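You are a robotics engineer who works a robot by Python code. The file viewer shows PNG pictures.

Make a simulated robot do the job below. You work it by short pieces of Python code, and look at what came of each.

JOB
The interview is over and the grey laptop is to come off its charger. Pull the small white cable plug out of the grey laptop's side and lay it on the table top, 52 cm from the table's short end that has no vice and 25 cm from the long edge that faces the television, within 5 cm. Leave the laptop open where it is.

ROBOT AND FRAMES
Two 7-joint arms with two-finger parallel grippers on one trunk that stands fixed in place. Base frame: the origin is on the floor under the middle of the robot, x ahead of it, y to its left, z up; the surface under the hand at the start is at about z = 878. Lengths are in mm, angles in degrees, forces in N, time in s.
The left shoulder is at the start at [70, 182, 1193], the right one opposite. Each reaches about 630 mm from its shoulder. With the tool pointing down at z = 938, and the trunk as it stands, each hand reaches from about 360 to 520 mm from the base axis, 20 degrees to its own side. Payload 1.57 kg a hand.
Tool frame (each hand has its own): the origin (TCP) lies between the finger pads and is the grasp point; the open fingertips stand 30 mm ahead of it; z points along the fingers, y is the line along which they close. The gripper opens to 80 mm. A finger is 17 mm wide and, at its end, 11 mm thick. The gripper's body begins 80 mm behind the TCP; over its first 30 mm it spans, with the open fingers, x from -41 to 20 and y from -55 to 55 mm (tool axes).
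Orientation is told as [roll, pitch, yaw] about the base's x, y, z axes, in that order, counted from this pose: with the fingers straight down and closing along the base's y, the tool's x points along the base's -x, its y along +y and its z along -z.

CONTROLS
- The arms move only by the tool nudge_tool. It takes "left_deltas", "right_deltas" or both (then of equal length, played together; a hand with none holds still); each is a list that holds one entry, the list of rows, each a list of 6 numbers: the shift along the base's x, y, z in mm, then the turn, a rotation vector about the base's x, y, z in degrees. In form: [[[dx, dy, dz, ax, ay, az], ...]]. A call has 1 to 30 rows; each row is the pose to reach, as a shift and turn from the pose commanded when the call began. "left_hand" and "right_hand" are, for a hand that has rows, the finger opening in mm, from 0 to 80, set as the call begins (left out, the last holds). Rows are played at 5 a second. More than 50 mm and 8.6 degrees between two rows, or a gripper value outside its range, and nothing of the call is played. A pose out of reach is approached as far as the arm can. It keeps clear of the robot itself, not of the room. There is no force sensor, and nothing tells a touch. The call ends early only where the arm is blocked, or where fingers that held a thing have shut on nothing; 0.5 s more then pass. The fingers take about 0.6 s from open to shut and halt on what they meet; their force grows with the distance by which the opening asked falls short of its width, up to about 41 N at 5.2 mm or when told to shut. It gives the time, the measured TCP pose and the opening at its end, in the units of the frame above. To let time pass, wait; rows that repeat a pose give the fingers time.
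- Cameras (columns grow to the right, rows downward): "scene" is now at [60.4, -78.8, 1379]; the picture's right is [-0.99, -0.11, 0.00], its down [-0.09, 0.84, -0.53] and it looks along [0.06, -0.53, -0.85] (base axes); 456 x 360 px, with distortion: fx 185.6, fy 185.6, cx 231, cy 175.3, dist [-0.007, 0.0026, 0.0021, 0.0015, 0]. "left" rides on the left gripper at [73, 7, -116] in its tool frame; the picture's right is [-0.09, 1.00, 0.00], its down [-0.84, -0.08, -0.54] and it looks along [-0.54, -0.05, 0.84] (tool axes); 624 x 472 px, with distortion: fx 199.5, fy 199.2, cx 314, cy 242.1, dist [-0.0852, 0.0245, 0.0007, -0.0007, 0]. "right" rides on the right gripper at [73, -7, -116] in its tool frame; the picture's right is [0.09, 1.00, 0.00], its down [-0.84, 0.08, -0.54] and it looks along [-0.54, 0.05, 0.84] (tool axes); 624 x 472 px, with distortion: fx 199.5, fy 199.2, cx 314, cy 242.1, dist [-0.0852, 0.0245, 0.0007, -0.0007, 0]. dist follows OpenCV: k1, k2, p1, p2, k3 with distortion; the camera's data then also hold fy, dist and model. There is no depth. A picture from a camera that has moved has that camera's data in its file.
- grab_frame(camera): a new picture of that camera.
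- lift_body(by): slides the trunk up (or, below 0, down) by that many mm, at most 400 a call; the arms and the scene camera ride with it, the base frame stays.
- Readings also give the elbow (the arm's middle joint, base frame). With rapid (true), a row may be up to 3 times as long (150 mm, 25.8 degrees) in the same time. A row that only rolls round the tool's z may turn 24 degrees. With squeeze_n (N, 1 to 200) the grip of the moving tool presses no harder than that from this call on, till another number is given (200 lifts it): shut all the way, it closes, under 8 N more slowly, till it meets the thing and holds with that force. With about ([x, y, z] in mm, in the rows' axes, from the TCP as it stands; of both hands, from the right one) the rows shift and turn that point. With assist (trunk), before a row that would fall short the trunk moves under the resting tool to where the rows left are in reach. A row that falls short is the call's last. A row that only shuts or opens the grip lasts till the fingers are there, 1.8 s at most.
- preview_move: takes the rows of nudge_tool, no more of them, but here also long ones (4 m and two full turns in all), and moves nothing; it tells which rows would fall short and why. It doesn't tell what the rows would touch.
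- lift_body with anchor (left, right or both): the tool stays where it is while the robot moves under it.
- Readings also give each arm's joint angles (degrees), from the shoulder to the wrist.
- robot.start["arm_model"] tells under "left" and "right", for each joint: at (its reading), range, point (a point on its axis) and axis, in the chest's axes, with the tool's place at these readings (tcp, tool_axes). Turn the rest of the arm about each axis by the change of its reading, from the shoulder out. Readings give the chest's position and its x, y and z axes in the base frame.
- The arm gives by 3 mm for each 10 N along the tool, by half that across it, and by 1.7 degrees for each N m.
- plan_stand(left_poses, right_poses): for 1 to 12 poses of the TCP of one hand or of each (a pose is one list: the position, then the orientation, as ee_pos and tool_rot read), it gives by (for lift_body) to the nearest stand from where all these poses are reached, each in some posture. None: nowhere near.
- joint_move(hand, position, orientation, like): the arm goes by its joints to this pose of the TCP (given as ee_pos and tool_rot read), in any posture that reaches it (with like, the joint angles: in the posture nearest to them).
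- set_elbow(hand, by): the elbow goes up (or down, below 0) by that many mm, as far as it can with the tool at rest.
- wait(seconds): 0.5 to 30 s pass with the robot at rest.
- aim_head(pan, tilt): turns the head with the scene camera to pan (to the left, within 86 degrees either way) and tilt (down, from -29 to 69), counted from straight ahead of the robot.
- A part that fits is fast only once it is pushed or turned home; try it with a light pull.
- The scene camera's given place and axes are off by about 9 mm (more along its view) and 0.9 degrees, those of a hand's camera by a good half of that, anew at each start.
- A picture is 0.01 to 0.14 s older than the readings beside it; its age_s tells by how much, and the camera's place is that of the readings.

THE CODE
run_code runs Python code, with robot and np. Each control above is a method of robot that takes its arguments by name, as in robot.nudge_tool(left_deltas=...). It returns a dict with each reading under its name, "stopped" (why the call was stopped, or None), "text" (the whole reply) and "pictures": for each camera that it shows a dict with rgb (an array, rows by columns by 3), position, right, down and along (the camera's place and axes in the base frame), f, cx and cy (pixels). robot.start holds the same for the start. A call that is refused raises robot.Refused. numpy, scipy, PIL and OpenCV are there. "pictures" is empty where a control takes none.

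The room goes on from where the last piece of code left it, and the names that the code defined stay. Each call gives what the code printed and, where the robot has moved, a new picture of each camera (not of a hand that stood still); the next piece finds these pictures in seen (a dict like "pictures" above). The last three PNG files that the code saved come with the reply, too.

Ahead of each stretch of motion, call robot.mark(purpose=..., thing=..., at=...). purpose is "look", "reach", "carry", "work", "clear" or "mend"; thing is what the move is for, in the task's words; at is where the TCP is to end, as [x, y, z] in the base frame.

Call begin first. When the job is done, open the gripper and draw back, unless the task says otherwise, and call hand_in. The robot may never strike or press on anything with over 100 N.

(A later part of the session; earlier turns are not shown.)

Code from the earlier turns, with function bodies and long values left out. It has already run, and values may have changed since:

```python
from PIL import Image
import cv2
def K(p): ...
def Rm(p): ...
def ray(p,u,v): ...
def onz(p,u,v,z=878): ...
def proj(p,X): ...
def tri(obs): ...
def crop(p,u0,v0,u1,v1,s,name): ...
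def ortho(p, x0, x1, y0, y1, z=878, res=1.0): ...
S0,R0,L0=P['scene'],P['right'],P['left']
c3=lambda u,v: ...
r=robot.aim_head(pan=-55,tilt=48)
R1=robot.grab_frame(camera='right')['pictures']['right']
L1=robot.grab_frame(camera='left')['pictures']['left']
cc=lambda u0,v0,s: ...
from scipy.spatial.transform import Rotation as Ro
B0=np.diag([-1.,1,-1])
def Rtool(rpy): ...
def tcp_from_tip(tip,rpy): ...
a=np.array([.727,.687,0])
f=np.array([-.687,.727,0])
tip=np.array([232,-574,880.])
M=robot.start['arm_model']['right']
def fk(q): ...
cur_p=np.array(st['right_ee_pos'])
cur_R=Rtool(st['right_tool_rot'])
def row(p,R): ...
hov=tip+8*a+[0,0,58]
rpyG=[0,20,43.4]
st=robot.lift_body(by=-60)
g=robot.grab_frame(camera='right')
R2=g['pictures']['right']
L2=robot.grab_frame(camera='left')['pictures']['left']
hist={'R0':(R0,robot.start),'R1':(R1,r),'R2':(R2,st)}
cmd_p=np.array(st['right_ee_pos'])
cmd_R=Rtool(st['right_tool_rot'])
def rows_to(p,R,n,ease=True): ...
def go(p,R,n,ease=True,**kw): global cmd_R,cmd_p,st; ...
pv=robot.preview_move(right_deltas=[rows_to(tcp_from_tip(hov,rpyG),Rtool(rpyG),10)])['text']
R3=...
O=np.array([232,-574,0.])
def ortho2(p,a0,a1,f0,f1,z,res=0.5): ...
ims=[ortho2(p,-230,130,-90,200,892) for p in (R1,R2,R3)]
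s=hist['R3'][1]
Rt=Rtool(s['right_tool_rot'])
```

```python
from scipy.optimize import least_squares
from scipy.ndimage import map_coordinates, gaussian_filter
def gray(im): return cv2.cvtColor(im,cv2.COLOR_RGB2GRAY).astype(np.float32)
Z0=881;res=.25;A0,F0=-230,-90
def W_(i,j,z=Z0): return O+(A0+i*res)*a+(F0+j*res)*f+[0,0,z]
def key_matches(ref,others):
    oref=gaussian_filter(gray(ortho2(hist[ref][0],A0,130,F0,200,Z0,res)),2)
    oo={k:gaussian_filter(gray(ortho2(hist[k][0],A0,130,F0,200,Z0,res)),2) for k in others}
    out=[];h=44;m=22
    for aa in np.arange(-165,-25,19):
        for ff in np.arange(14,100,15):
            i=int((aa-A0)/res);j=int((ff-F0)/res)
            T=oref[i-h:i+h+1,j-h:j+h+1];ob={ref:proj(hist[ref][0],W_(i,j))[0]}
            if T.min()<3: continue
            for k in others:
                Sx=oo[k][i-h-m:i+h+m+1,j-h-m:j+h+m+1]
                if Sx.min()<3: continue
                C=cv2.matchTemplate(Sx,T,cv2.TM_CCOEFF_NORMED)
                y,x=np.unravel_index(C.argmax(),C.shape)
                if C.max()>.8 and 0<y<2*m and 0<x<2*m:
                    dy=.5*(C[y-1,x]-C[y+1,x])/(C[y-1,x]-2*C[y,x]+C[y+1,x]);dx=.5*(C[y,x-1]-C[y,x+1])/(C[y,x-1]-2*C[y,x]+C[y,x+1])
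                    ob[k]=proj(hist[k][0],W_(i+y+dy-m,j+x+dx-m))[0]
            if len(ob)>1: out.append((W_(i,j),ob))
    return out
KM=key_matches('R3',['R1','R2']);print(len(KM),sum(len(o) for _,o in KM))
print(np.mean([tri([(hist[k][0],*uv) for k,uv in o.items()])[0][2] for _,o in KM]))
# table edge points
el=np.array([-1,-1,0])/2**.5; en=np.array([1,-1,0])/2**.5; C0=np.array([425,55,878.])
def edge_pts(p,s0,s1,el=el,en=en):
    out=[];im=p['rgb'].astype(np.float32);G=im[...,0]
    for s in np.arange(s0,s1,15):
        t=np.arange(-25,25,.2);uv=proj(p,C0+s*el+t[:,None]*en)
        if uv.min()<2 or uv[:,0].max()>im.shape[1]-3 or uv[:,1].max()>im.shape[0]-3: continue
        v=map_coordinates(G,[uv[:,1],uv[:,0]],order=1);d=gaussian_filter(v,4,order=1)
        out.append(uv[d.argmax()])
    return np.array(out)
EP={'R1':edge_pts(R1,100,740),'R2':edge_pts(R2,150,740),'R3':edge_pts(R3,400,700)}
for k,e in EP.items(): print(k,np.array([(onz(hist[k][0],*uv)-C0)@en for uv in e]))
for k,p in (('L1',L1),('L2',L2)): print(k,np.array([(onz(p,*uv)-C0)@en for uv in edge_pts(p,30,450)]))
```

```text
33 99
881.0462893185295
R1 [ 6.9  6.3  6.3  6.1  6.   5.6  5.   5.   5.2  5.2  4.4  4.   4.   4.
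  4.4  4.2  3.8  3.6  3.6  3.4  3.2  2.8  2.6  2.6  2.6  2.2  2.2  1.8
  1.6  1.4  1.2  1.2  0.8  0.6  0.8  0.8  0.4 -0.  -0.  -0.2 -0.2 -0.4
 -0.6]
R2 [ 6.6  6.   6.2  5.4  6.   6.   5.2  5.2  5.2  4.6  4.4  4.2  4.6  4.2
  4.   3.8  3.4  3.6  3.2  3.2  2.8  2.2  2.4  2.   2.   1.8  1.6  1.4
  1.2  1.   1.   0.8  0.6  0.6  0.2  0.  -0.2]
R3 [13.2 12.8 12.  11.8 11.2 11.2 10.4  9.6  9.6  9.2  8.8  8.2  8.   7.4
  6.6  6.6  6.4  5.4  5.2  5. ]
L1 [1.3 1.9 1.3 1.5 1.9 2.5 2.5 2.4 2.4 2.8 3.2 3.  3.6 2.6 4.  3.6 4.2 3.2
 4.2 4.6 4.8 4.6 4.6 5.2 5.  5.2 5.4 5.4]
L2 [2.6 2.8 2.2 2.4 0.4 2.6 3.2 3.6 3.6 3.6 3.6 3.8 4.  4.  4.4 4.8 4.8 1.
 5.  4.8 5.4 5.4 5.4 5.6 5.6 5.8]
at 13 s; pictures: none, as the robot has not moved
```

```python
# nominal mount
Rc=np.mean([Rm(p)@Rtool(s['right_tool_rot']) for p,s in hist.values()],0);U,_,Vt=np.linalg.svd(Rc);Rc=U@Vt
tc=np.array([72.7,-6.8,-116.3])
def toolpose(k):
    p,s=hist[k];Rt1=Rtool(s['right_tool_rot']);Rt2=Rm(p).T@Rc
    U,_,Vt=np.linalg.svd(Rt1+Rt2);Rt=U@Vt
    return .5*(np.array(s['right_ee_pos'])+p['position']-Rt@tc),Rt
def camof(tp,Rt,he):
    Rcc=Ro.from_rotvec(he[3:6],degrees=True).as_matrix()@Rc;Rw=Rcc@Rt.T
    q={k:R3[k] for k in('f','fy','cx','cy','dist')};q.update(position=tp+Rt@(tc+he[:3]),right=Rw[0],down=Rw[1],along=Rw[2]);return q
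b8=cc(200,170,8);b10=cc(250,160,10)
FO=[(80.1,-1,1,b8(486,222)),(80.1,1,1,b8(1306,302)),(80.1,-1,-1,b8(495,365)),(80.1,1,-1,b8(1271,436)),(31.9,-1,1,b10(413,401)),(31.9,1,1,b10(840,443))]
def solve(KM,EP,keys,verbose=True):
    TP={k:toolpose(k) for k in keys};nk=len(keys)
    def cams(x):
        return {k:camof(TP[k][0]+x[14+6*i:17+6*i],Ro.from_rotvec(x[17+6*i:20+6*i],degrees=True).as_matrix()@TP[k][1],x[:6]) for i,k in enumerate(keys)}
    def fun(x):
        he=x[:6];zd,zt,e0,e1,gap,hw,tz,fx=x[6:14];C=cams(x);pts=x[14+6*nk:].reshape(-1,2)
        r=[he[:3]/3.5,he[3:]/.35,[gap/2,(hw-8)/1.5,(tz-30)/.7,fx/.5],x[14:14+6*nk]/np.tile([.4]*3+[.06]*3,nk)]
        for k in keys:
            idx=[i for i,(_,o) in enumerate(KM) if k in o]
            if idx: r.append(((proj(C[k],np.c_[pts[idx],np.full(len(idx),zd)])-np.array([KM[i][1][k] for i in idx]))/.25).ravel())
            if k in EP:
                X=np.array([onz(C[k],*uv,zt) for uv in EP[k]])-C0
                r.append((X@en-e0-e1*(X@el)/500)/.6)
        c0=camof(np.zeros(3),np.eye(3),he)
        for w,sy,sx,uv in FO: r.append((proj(c0,[fx+sx*hw,sy*(w/2+gap),tz])[0]-uv)/.4)
        return np.concatenate(r)
    x0=np.r_[np.zeros(6),881,870,0,0,0,8,30,0,np.zeros(6*nk),np.array([w[:2] for w,_ in KM]).ravel()]
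    so=least_squares(fun,x0,loss='soft_l1',f_scale=2,x_scale='jac');sd=np.sqrt(np.diag(np.linalg.inv(so.jac.T@so.jac)))
    print('he',so.x[:6].round(2).tolist(),sd[:6].round(2).tolist());print('zd,zt,e0,e1,gap,hw,tz,fx',so.x[6:14],sd[6:14],'rms',np.sqrt(np.mean(so.fun**2)))
    print(so.x[14:14+6*nk].round(2).reshape(-1,6).tolist())
    C=cams(so.x)
    for k in keys: C[k]['rgb']=hist[k][0]['rgb']
    return so.x,C
X,C=solve(KM,EP,['R1','R2','R3'])
af=lambda P:np.array([(P-O)@a,(P-O)@f,P[2]])
for nm,o2,o3 in (('tail back',b8(366,862),b10(549,582)),('tail front',b8(399,830),b10(655,589)),('head front',b8(318,770),b10(668,373)),('head back',b8(285,797),b10(558,368))):
    Pp,e=tri([(C['R2'],*o2),(C['R3'],*o3)]);print(nm,af(Pp),e)
Image.fromarray(np.hstack([ortho2(C[k],-60,90,-70,70,X[6]-4,.25) for k in C])).save('a.png')
```

```text
he [-4.59, 2.08, -1.69, 0.88, -0.23, 0.45] [0.88, 0.44, 1.51, 0.12, 0.14, 0.15]
zd,zt,e0,e1,gap,hw,tz,fx [888.3 877.2   3.8   0.2   0.8   7.9  30.2  -0.1] [1.3 1.7 1.7 1.4 0.3 0.2 0.7 0.5] rms 0.3299124535891666
[[-0.04, 0.0, 0.2, -0.01, 0.0, 0.01], [0.19, 0.08, 0.16, 0.01, -0.0, 0.02], [-0.14, -0.08, -0.39, 0.0, -0.01, -0.02]]
tail back [ 21.1  -4.1 885.6] [np.float64(0.09939929275407874), np.float64(0.09939929275417925)]
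tail front [ 20.4   7.2 884.2] [np.float64(0.6784532430318412), np.float64(0.6784532430319004)]
head front [ -1.8   6.6 884.9] [np.float64(0.23246148645506964), np.float64(0.23246148645520526)]
head back [ -1.1  -5.  884.4] [np.float64(0.32971165781797923), np.float64(0.3297116578181171)]
at 13 s; pictures: a.png
```

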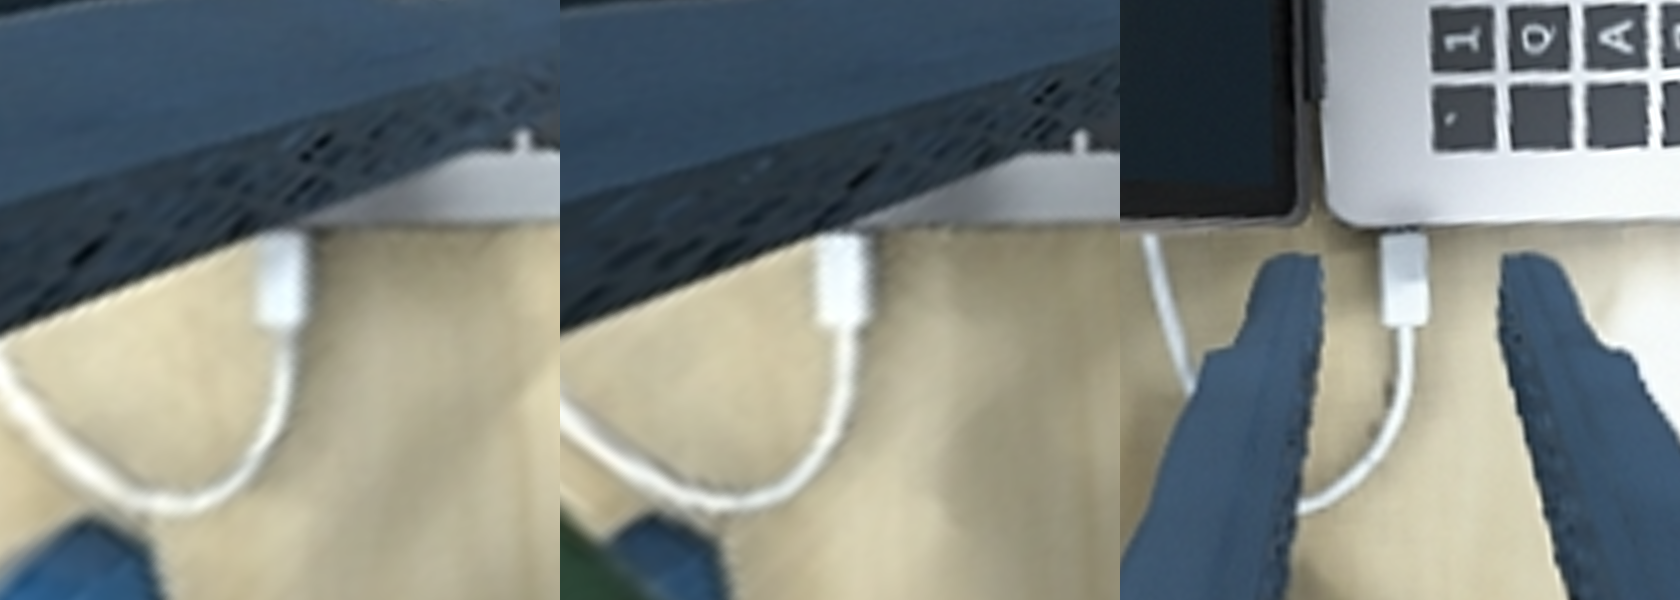

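```python
tp,Rt=toolpose('R3');tp=tp+X[26:29];print(tp,Ro.from_matrix(Rt@B0).as_euler('xyz',degrees=True))
p1=onz(C['R3'],*b10(700,359),888.5);p2=onz(C['R3'],*c3(1400,627),888.5);d=p2-p1;print('yaw by side',np.degrees(np.arctan2(d[1],d[0]))-90,af(p1),af(p2))
p1=onz(C['R3'],*c3(1603,0),888.5);p2=onz(C['R3'],*c3(1433,605),888.5);d=p2-p1;print('yaw by front',np.degrees(np.arctan2(d[1],d[0])))
cmd_p=tp.copy()
yawG=44.3;rpyG=[0,12,yawG];ax=np.array([np.cos(np.radians(yawG)),np.sin(np.radians(yawG)),0])
tipG=O+10.3*a+1.2*f+[0,0,880.6];pG=tcp_from_tip(tipG,rpyG);print(tipG,pG)
pv=robot.preview_move(right_deltas=[rows_to(pG,Rtool(rpyG),8)])['text'];print(pv)
if 'every row' in pv:
    robot.mark(purpose="reach",thing="small white cable plug",at=[float(x) for x in pG])
    go(pG,Rtool(rpyG),8,right_hand=26)
    g=robot.grab_frame(camera='right');R4=g['pictures']['right'];hist['R4']=(R4,st)
    crop(R4,250,160,380,270,10,'b.png')
    tp,Rt=toolpose('R4');print('tip',af(tp+30*Rt[:,2]))
```

```text
[ 245.  -560.2  965.6] [ 0.  19.8 43.5]
yaw by side 44.71978850553867 [ -3.8   9.5 888.5] [ -7.7 176.3 888.5]
yaw by front 44.87321974133063
[ 238.7 -566.1  880.6] [ 243.1 -561.7  909.9]
every row is in reach
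cmd [ 243.1 -561.7  909.9] stopped None
{'time': 14.5, 'right_ee_pos': [243.8, -562.9, 910.7], 'right_tool_rot': [-0.1, 12.0, 44.1], 'right_grip_width': 26.1, 'right_joint angles': [96.0, 37.2, 102.8, 48.7, 65.8, 73.4, 53.8], 'right_elbow': [229.9, -331.3, 1144.6], "right joints allow a turn about the tool's z of": [120.0, -240.0], 'chest position': [2.5, -2.1, 1133.1]}
tip [ 10.3  -0.2 881.2]
at 15 s; pictures: scene, right, b.png
```

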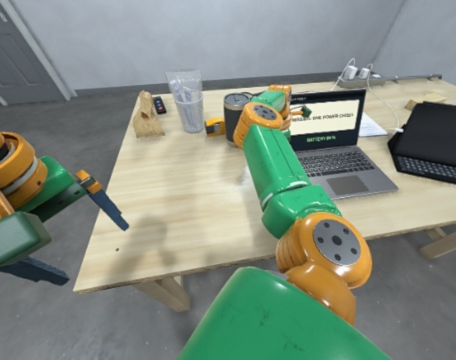

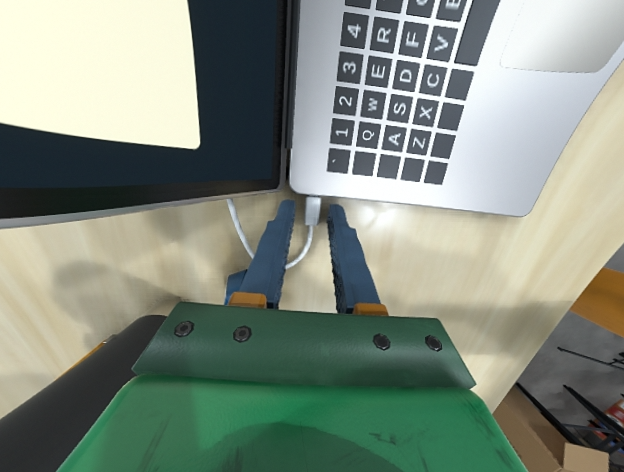

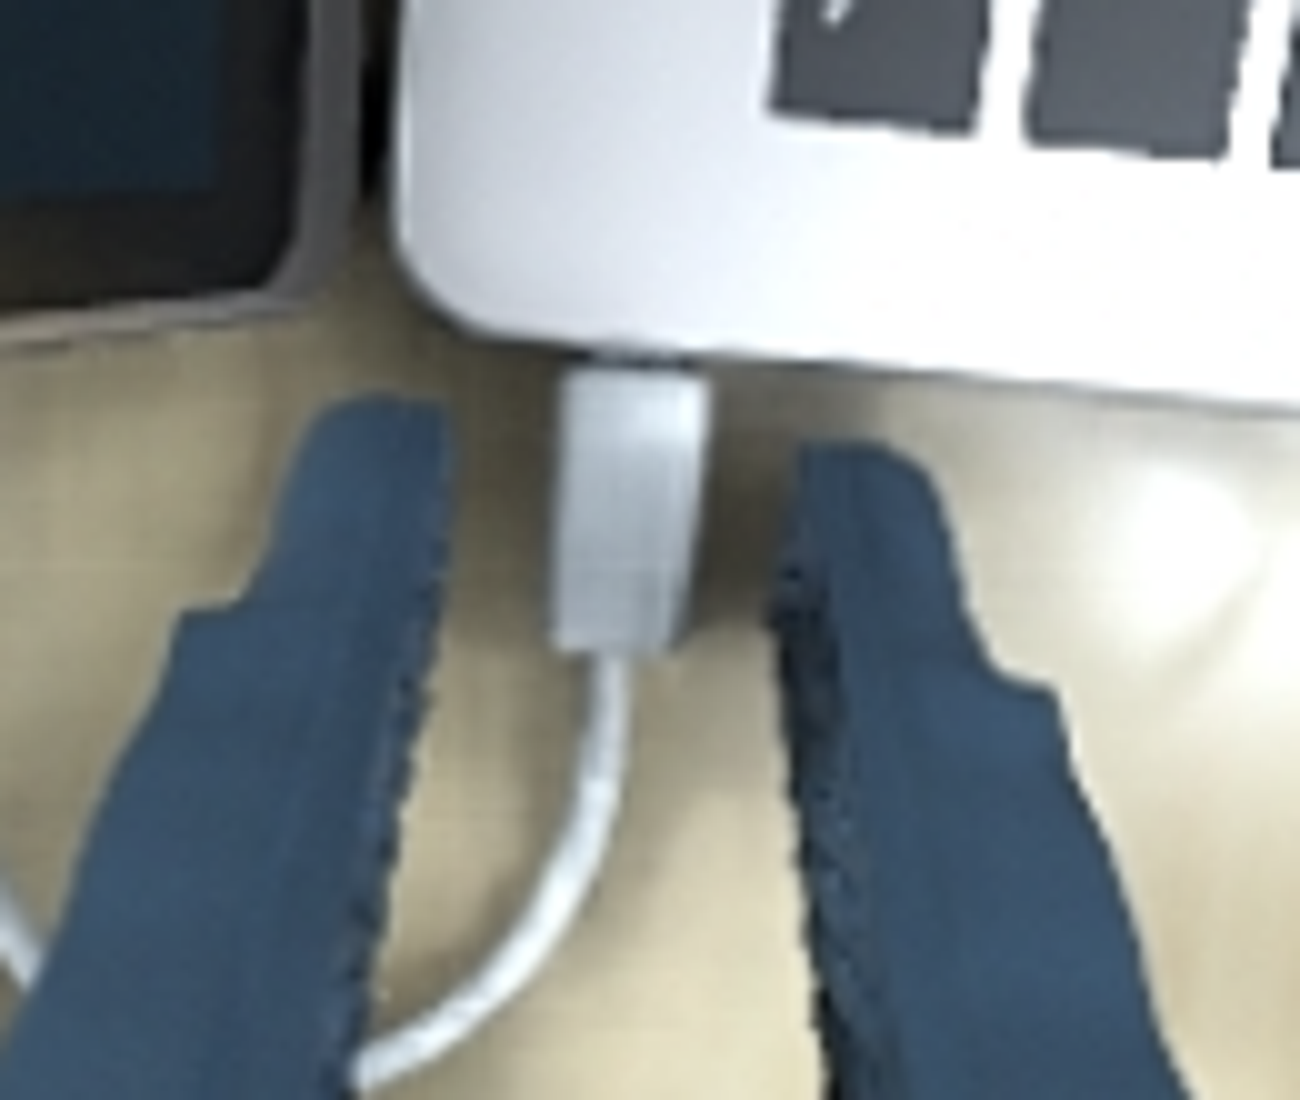

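```python
KM=key_matches('R3',['R1','R2','R4']);print(len(KM),sum(len(o) for _,o in KM))
X,C=solve(KM,EP,['R1','R2','R3','R4'])
tp,Rt=toolpose('R4');tp=tp+X[32:35];print('tip',af(tp+30*Rt[:,2]))
for nm,o2,o3,o4 in (('tail back',b8(366,862),b10(549,582),b10(550,645)),('tail front',b8(399,830),b10(655,589),b10(680,655)),('head front',b8(318,770),b10(668,373),b10(712,376)),('head back',b8(285,797),b10(558,368),b10(562,366))):
    Pp,e=tri([(C['R2'],*o2),(C['R3'],*o3),(C['R4'],*o4)]);print(nm,af(Pp),Rt.T@(Pp-tp),np.array(e))
```

```text
48 144
he [-4.4, 2.02, -2.43, 0.8, -0.25, 0.42] [0.82, 0.37, 1.44, 0.1, 0.11, 0.14]
zd,zt,e0,e1,gap,hw,tz,fx [887.6 876.2   3.2  -0.1   1.    7.9  30.1  -0. ] [1.3 1.6 1.4 1.2 0.3 0.2 0.7 0.5] rms 0.33119269789434325
[[-0.05, 0.03, 0.25, -0.0, 0.0, 0.01], [0.11, 0.12, -0.02, 0.02, 0.0, 0.01], [0.14, -0.37, -1.1, 0.01, -0.06, 0.0], [-0.21, 0.19, 0.52, -0.01, 0.03, -0.01]]
tip [ 10.3   0.1 881.7]
tail back [ 21.   -4.5 884.9] [-9.7 -4.7 24.6] [0.1 0.2 0.1]
tail front [ 20.6   6.6 883.3] [-9.8  6.3 26.2] [0.8 0.6 0.5]
head front [ -2.    6.2 884.1] [12.4  6.2 30.2] [0.3 0.2 0.1]
head back [ -1.3  -5.5 883.6] [11.8 -5.5 30.6] [0.4 0.2 0.2]
at 15 s; pictures: none, as the robot has not moved
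```

```python
pG=cmd_p+[0,0,-2.5]+0.5*f
robot.mark(purpose="reach",thing="small white cable plug",at=[float(x) for x in pG])
go(pG,cmd_R,1)
go(pG,cmd_R,1,right_hand=0,squeeze_n=30)
R5=robot.grab_frame(camera='right')['pictures']['right'];hist['R5']=(R5,st)
crop(R5,250,160,380,270,10,'b.png')
tp,Rt=toolpose('R5');print('tip',af(tp+30*Rt[:,2]))
```

```text
cmd [ 242.8 -561.3  907.4] stopped None
{'time': 14.9, 'right_ee_pos': [243.2, -562.2, 909.2], 'right_tool_rot': [-0.1, 12.1, 44.1], 'right_grip_width': 26.0, 'right_joint angles': [95.7, 36.9, 103.1, 49.4, 66.0, 73.0, 53.5], 'right_elbow': [232.2, -332.7, 1145.1], "right joints allow a turn about the tool's z of": [120.0, -240.0], 'chest position': [2.5, -1.9, 1133.1]}
cmd [ 242.8 -561.3  907.4] stopped None
{'time': 16.4, 'right_ee_pos': [243.5, -562.0, 909.2], 'right_tool_rot': [0.0, 12.1, 44.2], 'right_grip_width': 10.9, 'right_joint angles': [95.5, 37.1, 103.1, 48.6, 65.9, 73.2, 53.9], 'right_elbow': [231.3, -333.5, 1146.3], "right joints allow a turn about the tool's z of": [120.0, -240.0], 'chest position': [2.2, -1.5, 1133.1]}
tip [ 11.1   0.8 879.7]
at 16 s; pictures: scene, right, b.png
```

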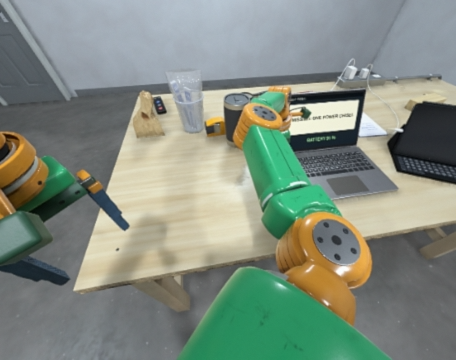

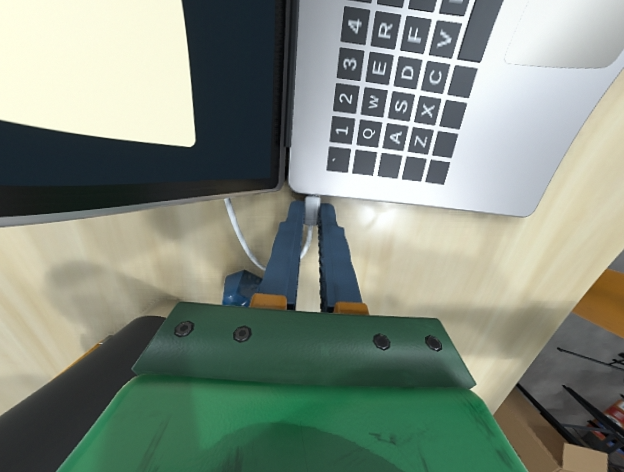

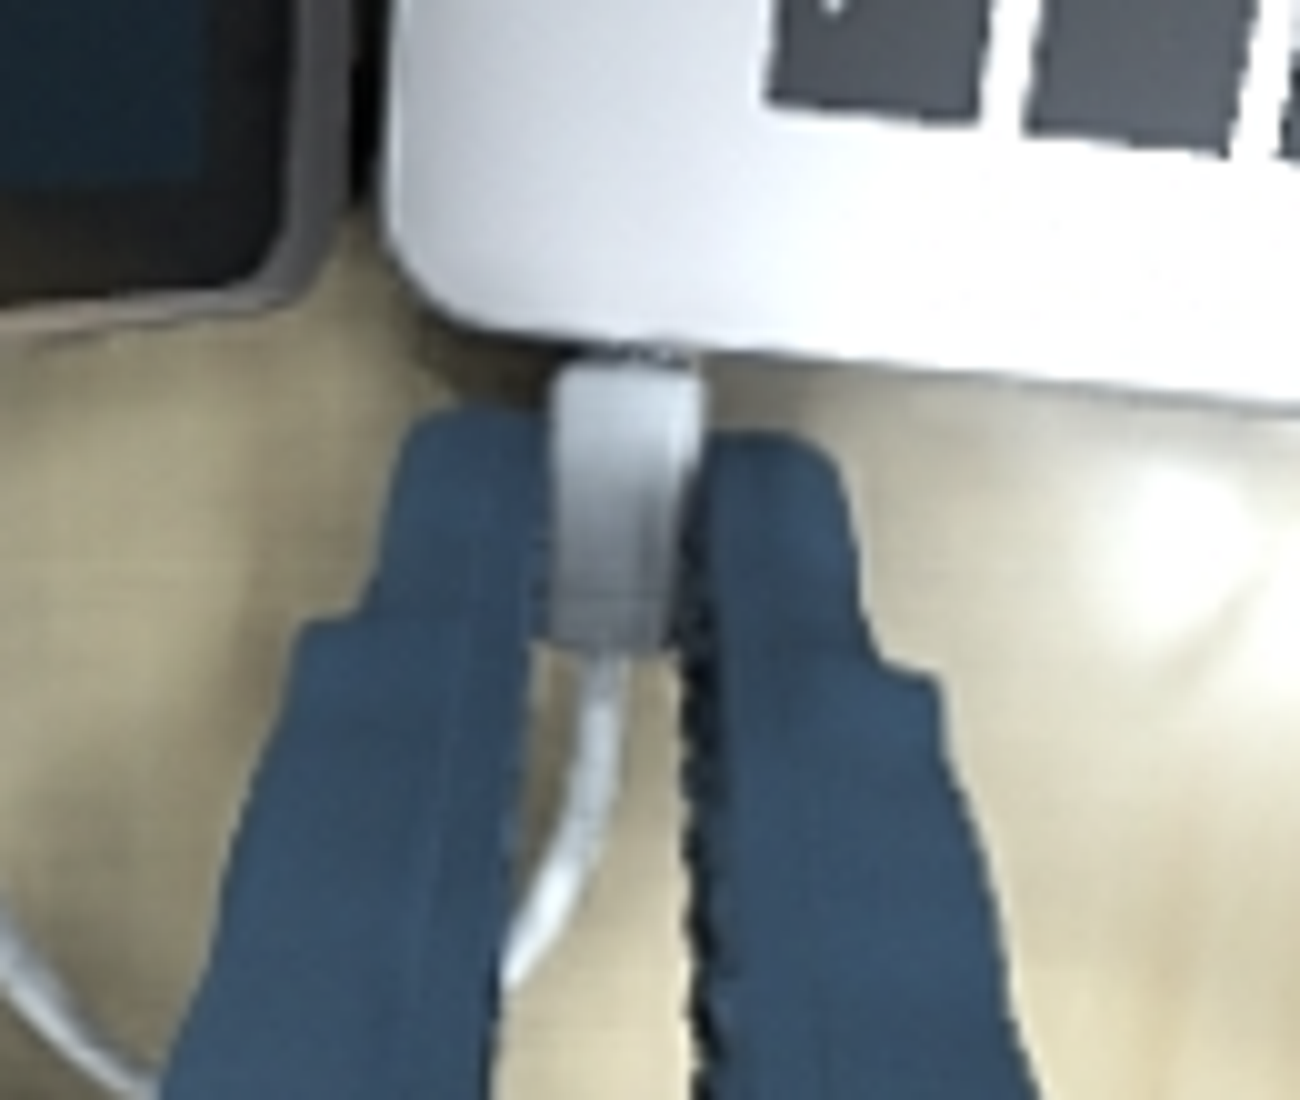

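```python
S5=robot.grab_frame(camera='scene')['pictures']['scene']
ax=np.array([np.cos(np.radians(44.7)),np.sin(np.radians(44.7)),0])
pP=cmd_p+16*ax+[0,0,.3]
robot.mark(purpose="work",thing="small white cable plug, out of the grey laptop's side",at=[float(x) for x in pP])
go(pP,cmd_R,4)
R6=robot.grab_frame(camera='right')['pictures']['right'];hist['R6']=(R6,st)
crop(R6,200,150,400,320,7,'b.png')
def cal(k):
    q=camof(*toolpose(k),X[:6]);q['rgb']=hist[k][0]['rgb'];return q
tp,Rt=toolpose('R6');print('tip',af(tp+30*Rt[:,2]))
Image.fromarray(np.hstack([ortho2(cal(k),-80,130,-110,190,886,.4) for k in ('R5','R6')])).save('a.png')
```

```text
cmd [ 254.2 -550.1  907.7] stopped None
{'time': 17.7, 'right_ee_pos': [254.5, -550.4, 909.6], 'right_tool_rot': [0.0, 12.1, 44.2], 'right_grip_width': 11.0, 'right_joint angles': [95.8, 33.3, 103.2, 52.0, 66.0, 72.9, 54.6], 'right_elbow': [242.0, -318.8, 1147.2], "right joints allow a turn about the tool's z of": [120.0, -250.0], 'chest position': [1.4, -3.4, 1133.8]}
tip [ 27.4   2.6 879.2]
at 18 s; pictures: scene, right, b.png, a.png
```

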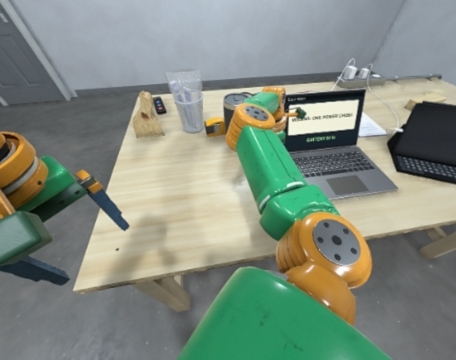

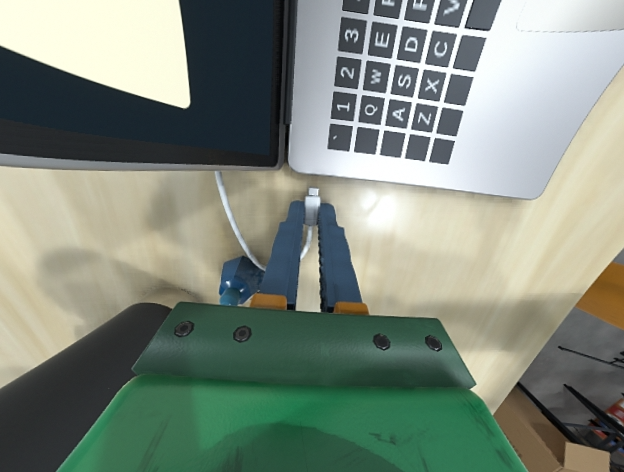

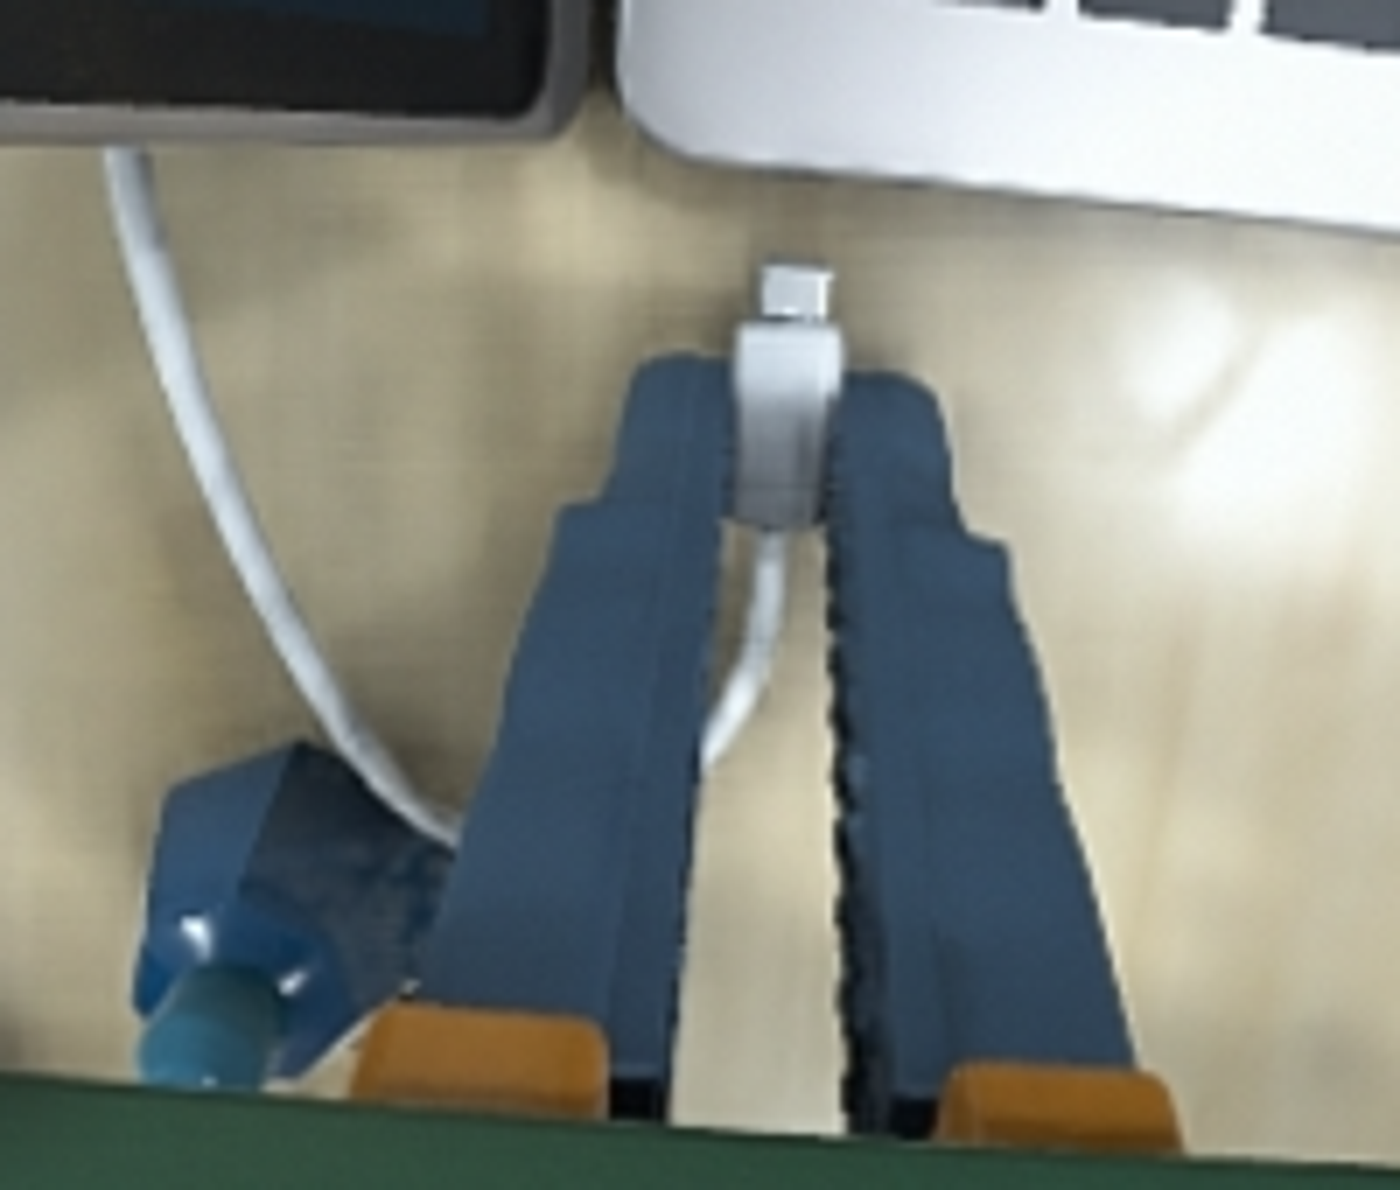

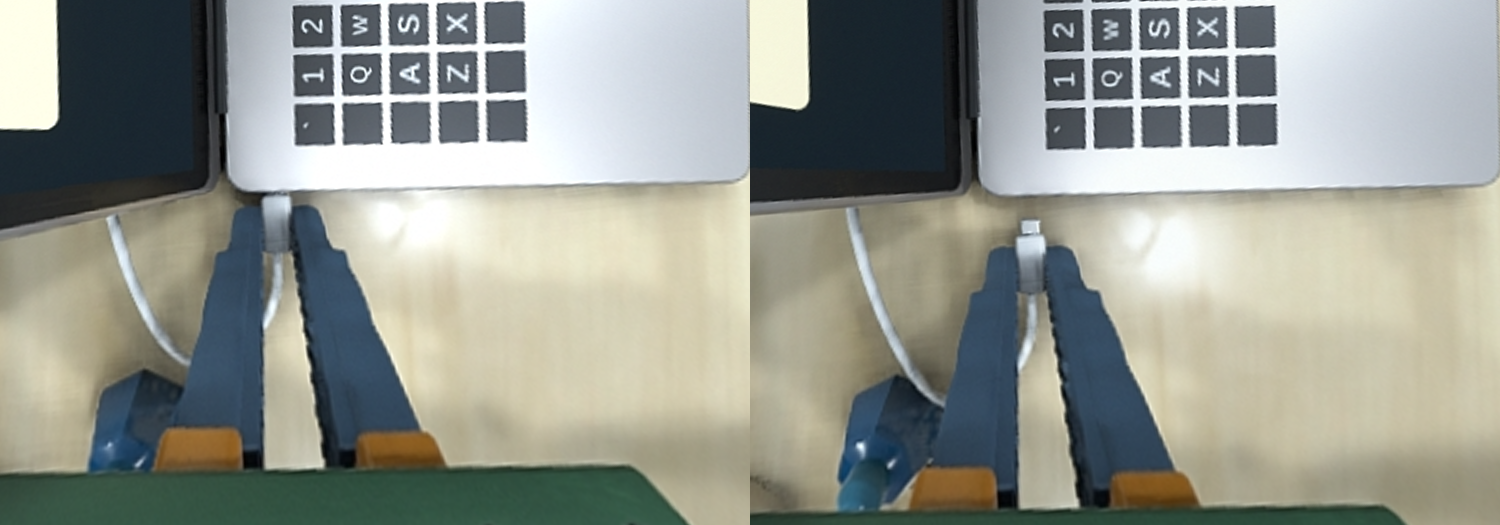

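```python
print('corner',onz(C['R1'],*c3(1462,967),877),onz(L0,*c3(1093,625),877))
T=C0+519*el+253*en;print('target',T,af(T))
tip0=cmd_p+30*cmd_R[:,2];A0_,F0_,Z0_=af(tip0);A1,F1,_=af(T);Z1=877.4
rows=[];n=12
for i in range(1,n+1):
    s=i/n;h=min(1,s/0.92);sm=h*h*(3-2*h)
    sf=.5*sm+.5*(1-(1-h)**2);sa=.6*sm+.4*h*h;sr=.6*sm+.4*h
    t=O+(A0_+(A1-A0_)*sa)*a+(F0_+(F1-F0_)*sf)*f+[0,0,Z0_+(Z1-Z0_)*s+14*np.sin(np.pi*s)]
    rpy=[0,12-7*sr,44.3-55*sr];p=tcp_from_tip(t,rpy);R=Rtool(rpy)
    rows.append([float(x) for x in np.r_[p-cmd_p,Ro.from_matrix(R@cmd_R.T).as_rotvec(degrees=True)]])
pv=robot.preview_move(right_deltas=[rows])['text'];print(pv)
if 'every row' in pv:
    robot.mark(purpose="carry",thing="small white cable plug, to its spot on the table top",at=[float(x) for x in p])
    st=robot.nudge_tool(right_deltas=[rows]);cmd_p,cmd_R=p,R;print(p,st['text'])
    R7=robot.grab_frame(camera='right')['pictures']['right'];hist['R7']=(R7,st)
    L7=robot.grab_frame(camera='left')['pictures']['left']
    crop(R7,200,150,400,320,7,'b.png');crop(L7,0,80,150,240,7,'a.png')
    tp,Rt=toolpose('R7');print('tip',tp+30*Rt[:,2])
```

```text
corner [428.4  54.3 877. ] [427.5  55.  877. ]
target [ 236.9 -490.9  878. ] [ 60.7  57.1 878. ]
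every row is in reach
[ 239.5 -491.3  907.3] time: 20.3
left_ee_pos: [326.9, -41.2, 1089.9]
left_tool_rot: [0.0, 0.1, 0.0]
left_grip_width: 80.0
left_joint angles: [128.9, -4.9, -98.5, 66.0, 130.0, -95.8, 70.0]
left_elbow: [241.4, 141.0, 1264.2]
right_ee_pos: [239.5, -489.9, 910.4]
right_tool_rot: [-0.1, 5.2, -10.4]
right_grip_width: 11.6
right_joint angles: [98.7, 24.5, 101.0, 74.4, 73.0, 78.5, 94.6]
right_elbow: [257.8, -294.8, 1156.6]
right joints allow a turn about the tool's z of: [70.0, -320.0]
trunk travel left (down, up): [-770.0, 170.0]
chest position: [3.3, -1.3, 1133.9]
chest axes: [[1.0, 0.0001, -0.0022], [-0.0001, 1.0, 0.001], [0.0022, -0.001, 1.0]]
head pan, tilt: [-54.9, 48.1]
tip [ 237.1 -489.   880.4]
at 20 s; pictures: scene, right, b.png, a.png
```

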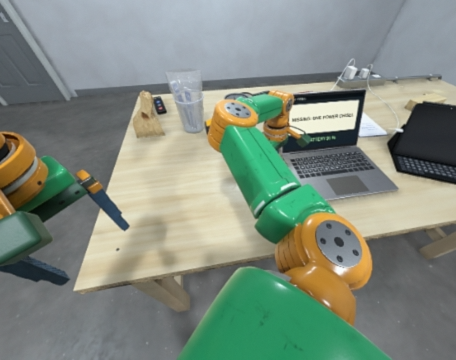

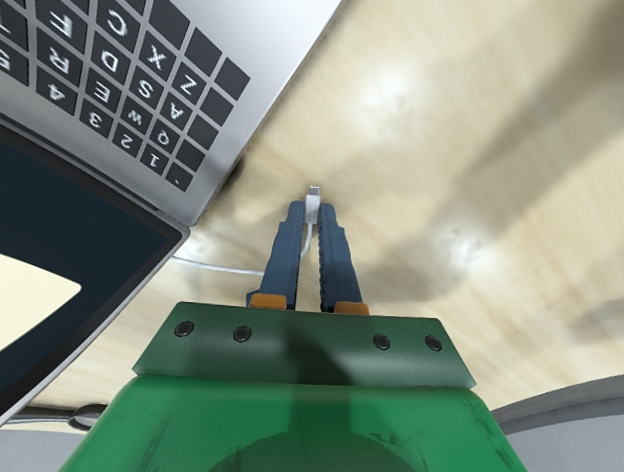

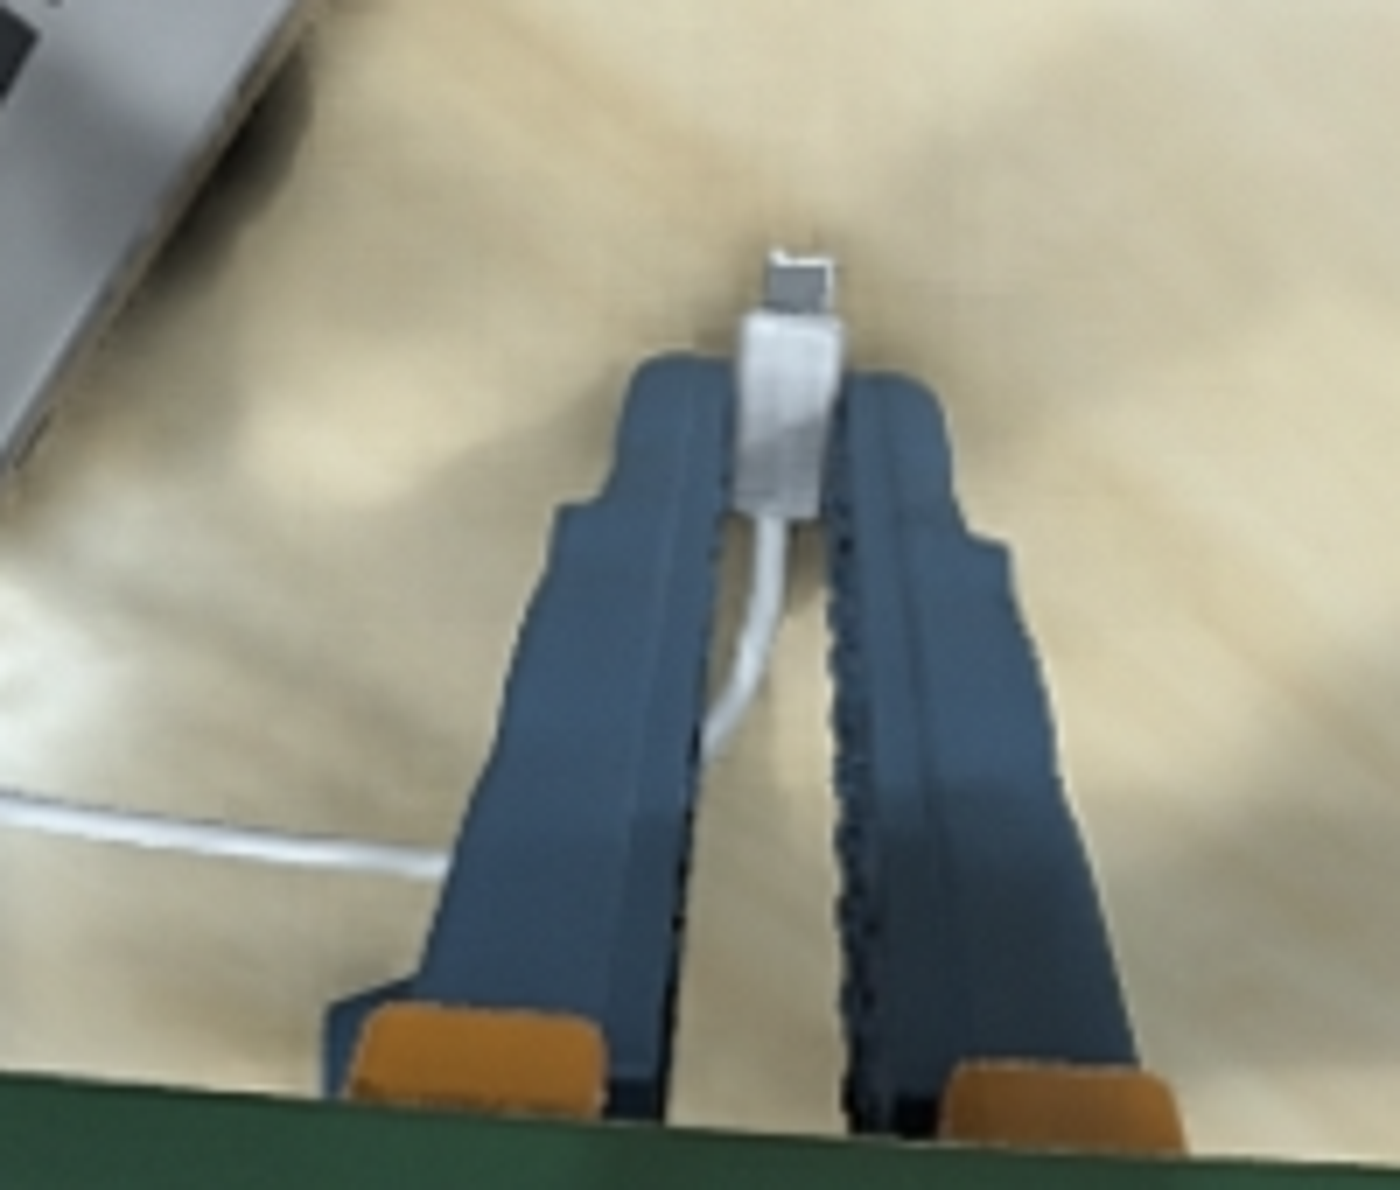

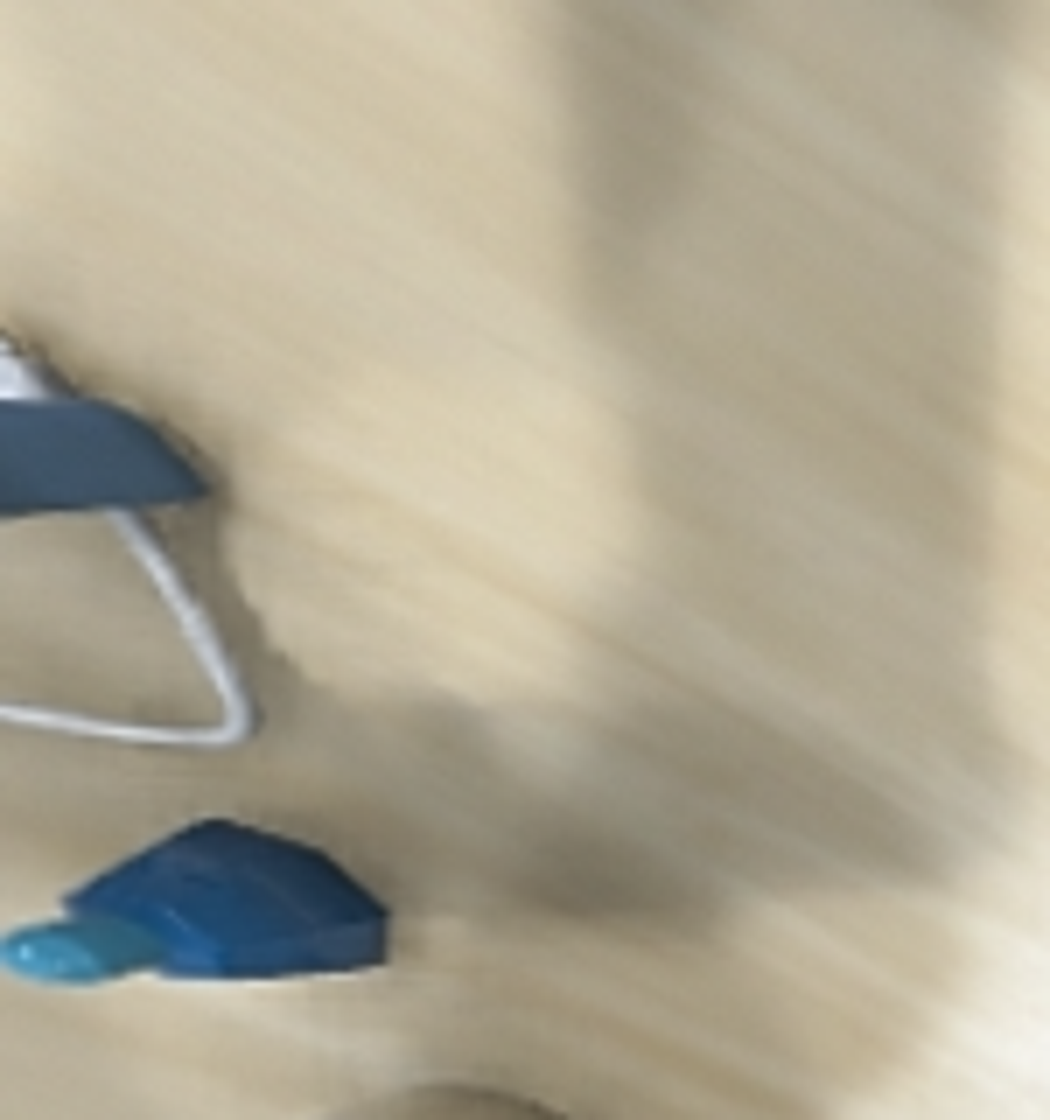

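```python
dz=[2,2.5,3,12,32,60,90,115,130]
rows=[[float(-25*max(0,z-12)/118),float(45*max(0,z-12)/118),float(z),0,0,0] for z in dz]
pv=robot.preview_move(right_deltas=[rows])['text'];print(pv)
if 'every row' in pv:
    robot.mark(purpose="clear",thing="small white cable plug",at=[float(x) for x in cmd_p+rows[-1][:3]])
    st=robot.nudge_tool(right_deltas=[rows],right_hand=36);cmd_p=cmd_p+rows[-1][:3];print(st['text'])
    R8=robot.grab_frame(camera='right')['pictures']['right'];hist['R8']=(R8,st)
    L8=robot.grab_frame(camera='left')['pictures']['left']
    S8=robot.grab_frame(camera='scene')['pictures']['scene']
    crop(R8,180,130,380,300,7,'b.png');crop(L8,0,80,150,240,7,'a.png');crop(S8,0,0,456,360,3,'c.png')
```

```text
every row is in reach
time: 22.5
left_ee_pos: [326.7, -42.2, 1090.0]
left_tool_rot: [0.0, 0.1, 0.0]
left_grip_width: 80.0
left_joint angles: [128.9, -5.0, -98.4, 65.6, 130.0, -96.0, 69.9]
left_elbow: [242.4, 139.1, 1264.0]
right_ee_pos: [214.3, -445.7, 1039.5]
right_tool_rot: [-0.1, 5.2, -11.0]
right_grip_width: 36.3
right_joint angles: [117.3, 11.1, 82.2, 89.5, 58.3, 91.8, 87.8]
right_elbow: [257.0, -243.0, 1230.7]
right joints allow a turn about the tool's z of: [90.0, -310.0]
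trunk travel left (down, up): [-770.0, 170.0]
chest position: [1.5, -1.2, 1132.2]
chest axes: [[1.0, 0.0, -0.0022], [0.0, 1.0, 0.0018], [0.0022, -0.0018, 1.0]]
head pan, tilt: [-54.9, 48.1]
at 23 s; pictures: scene, right, b.png, a.png, c.png
```

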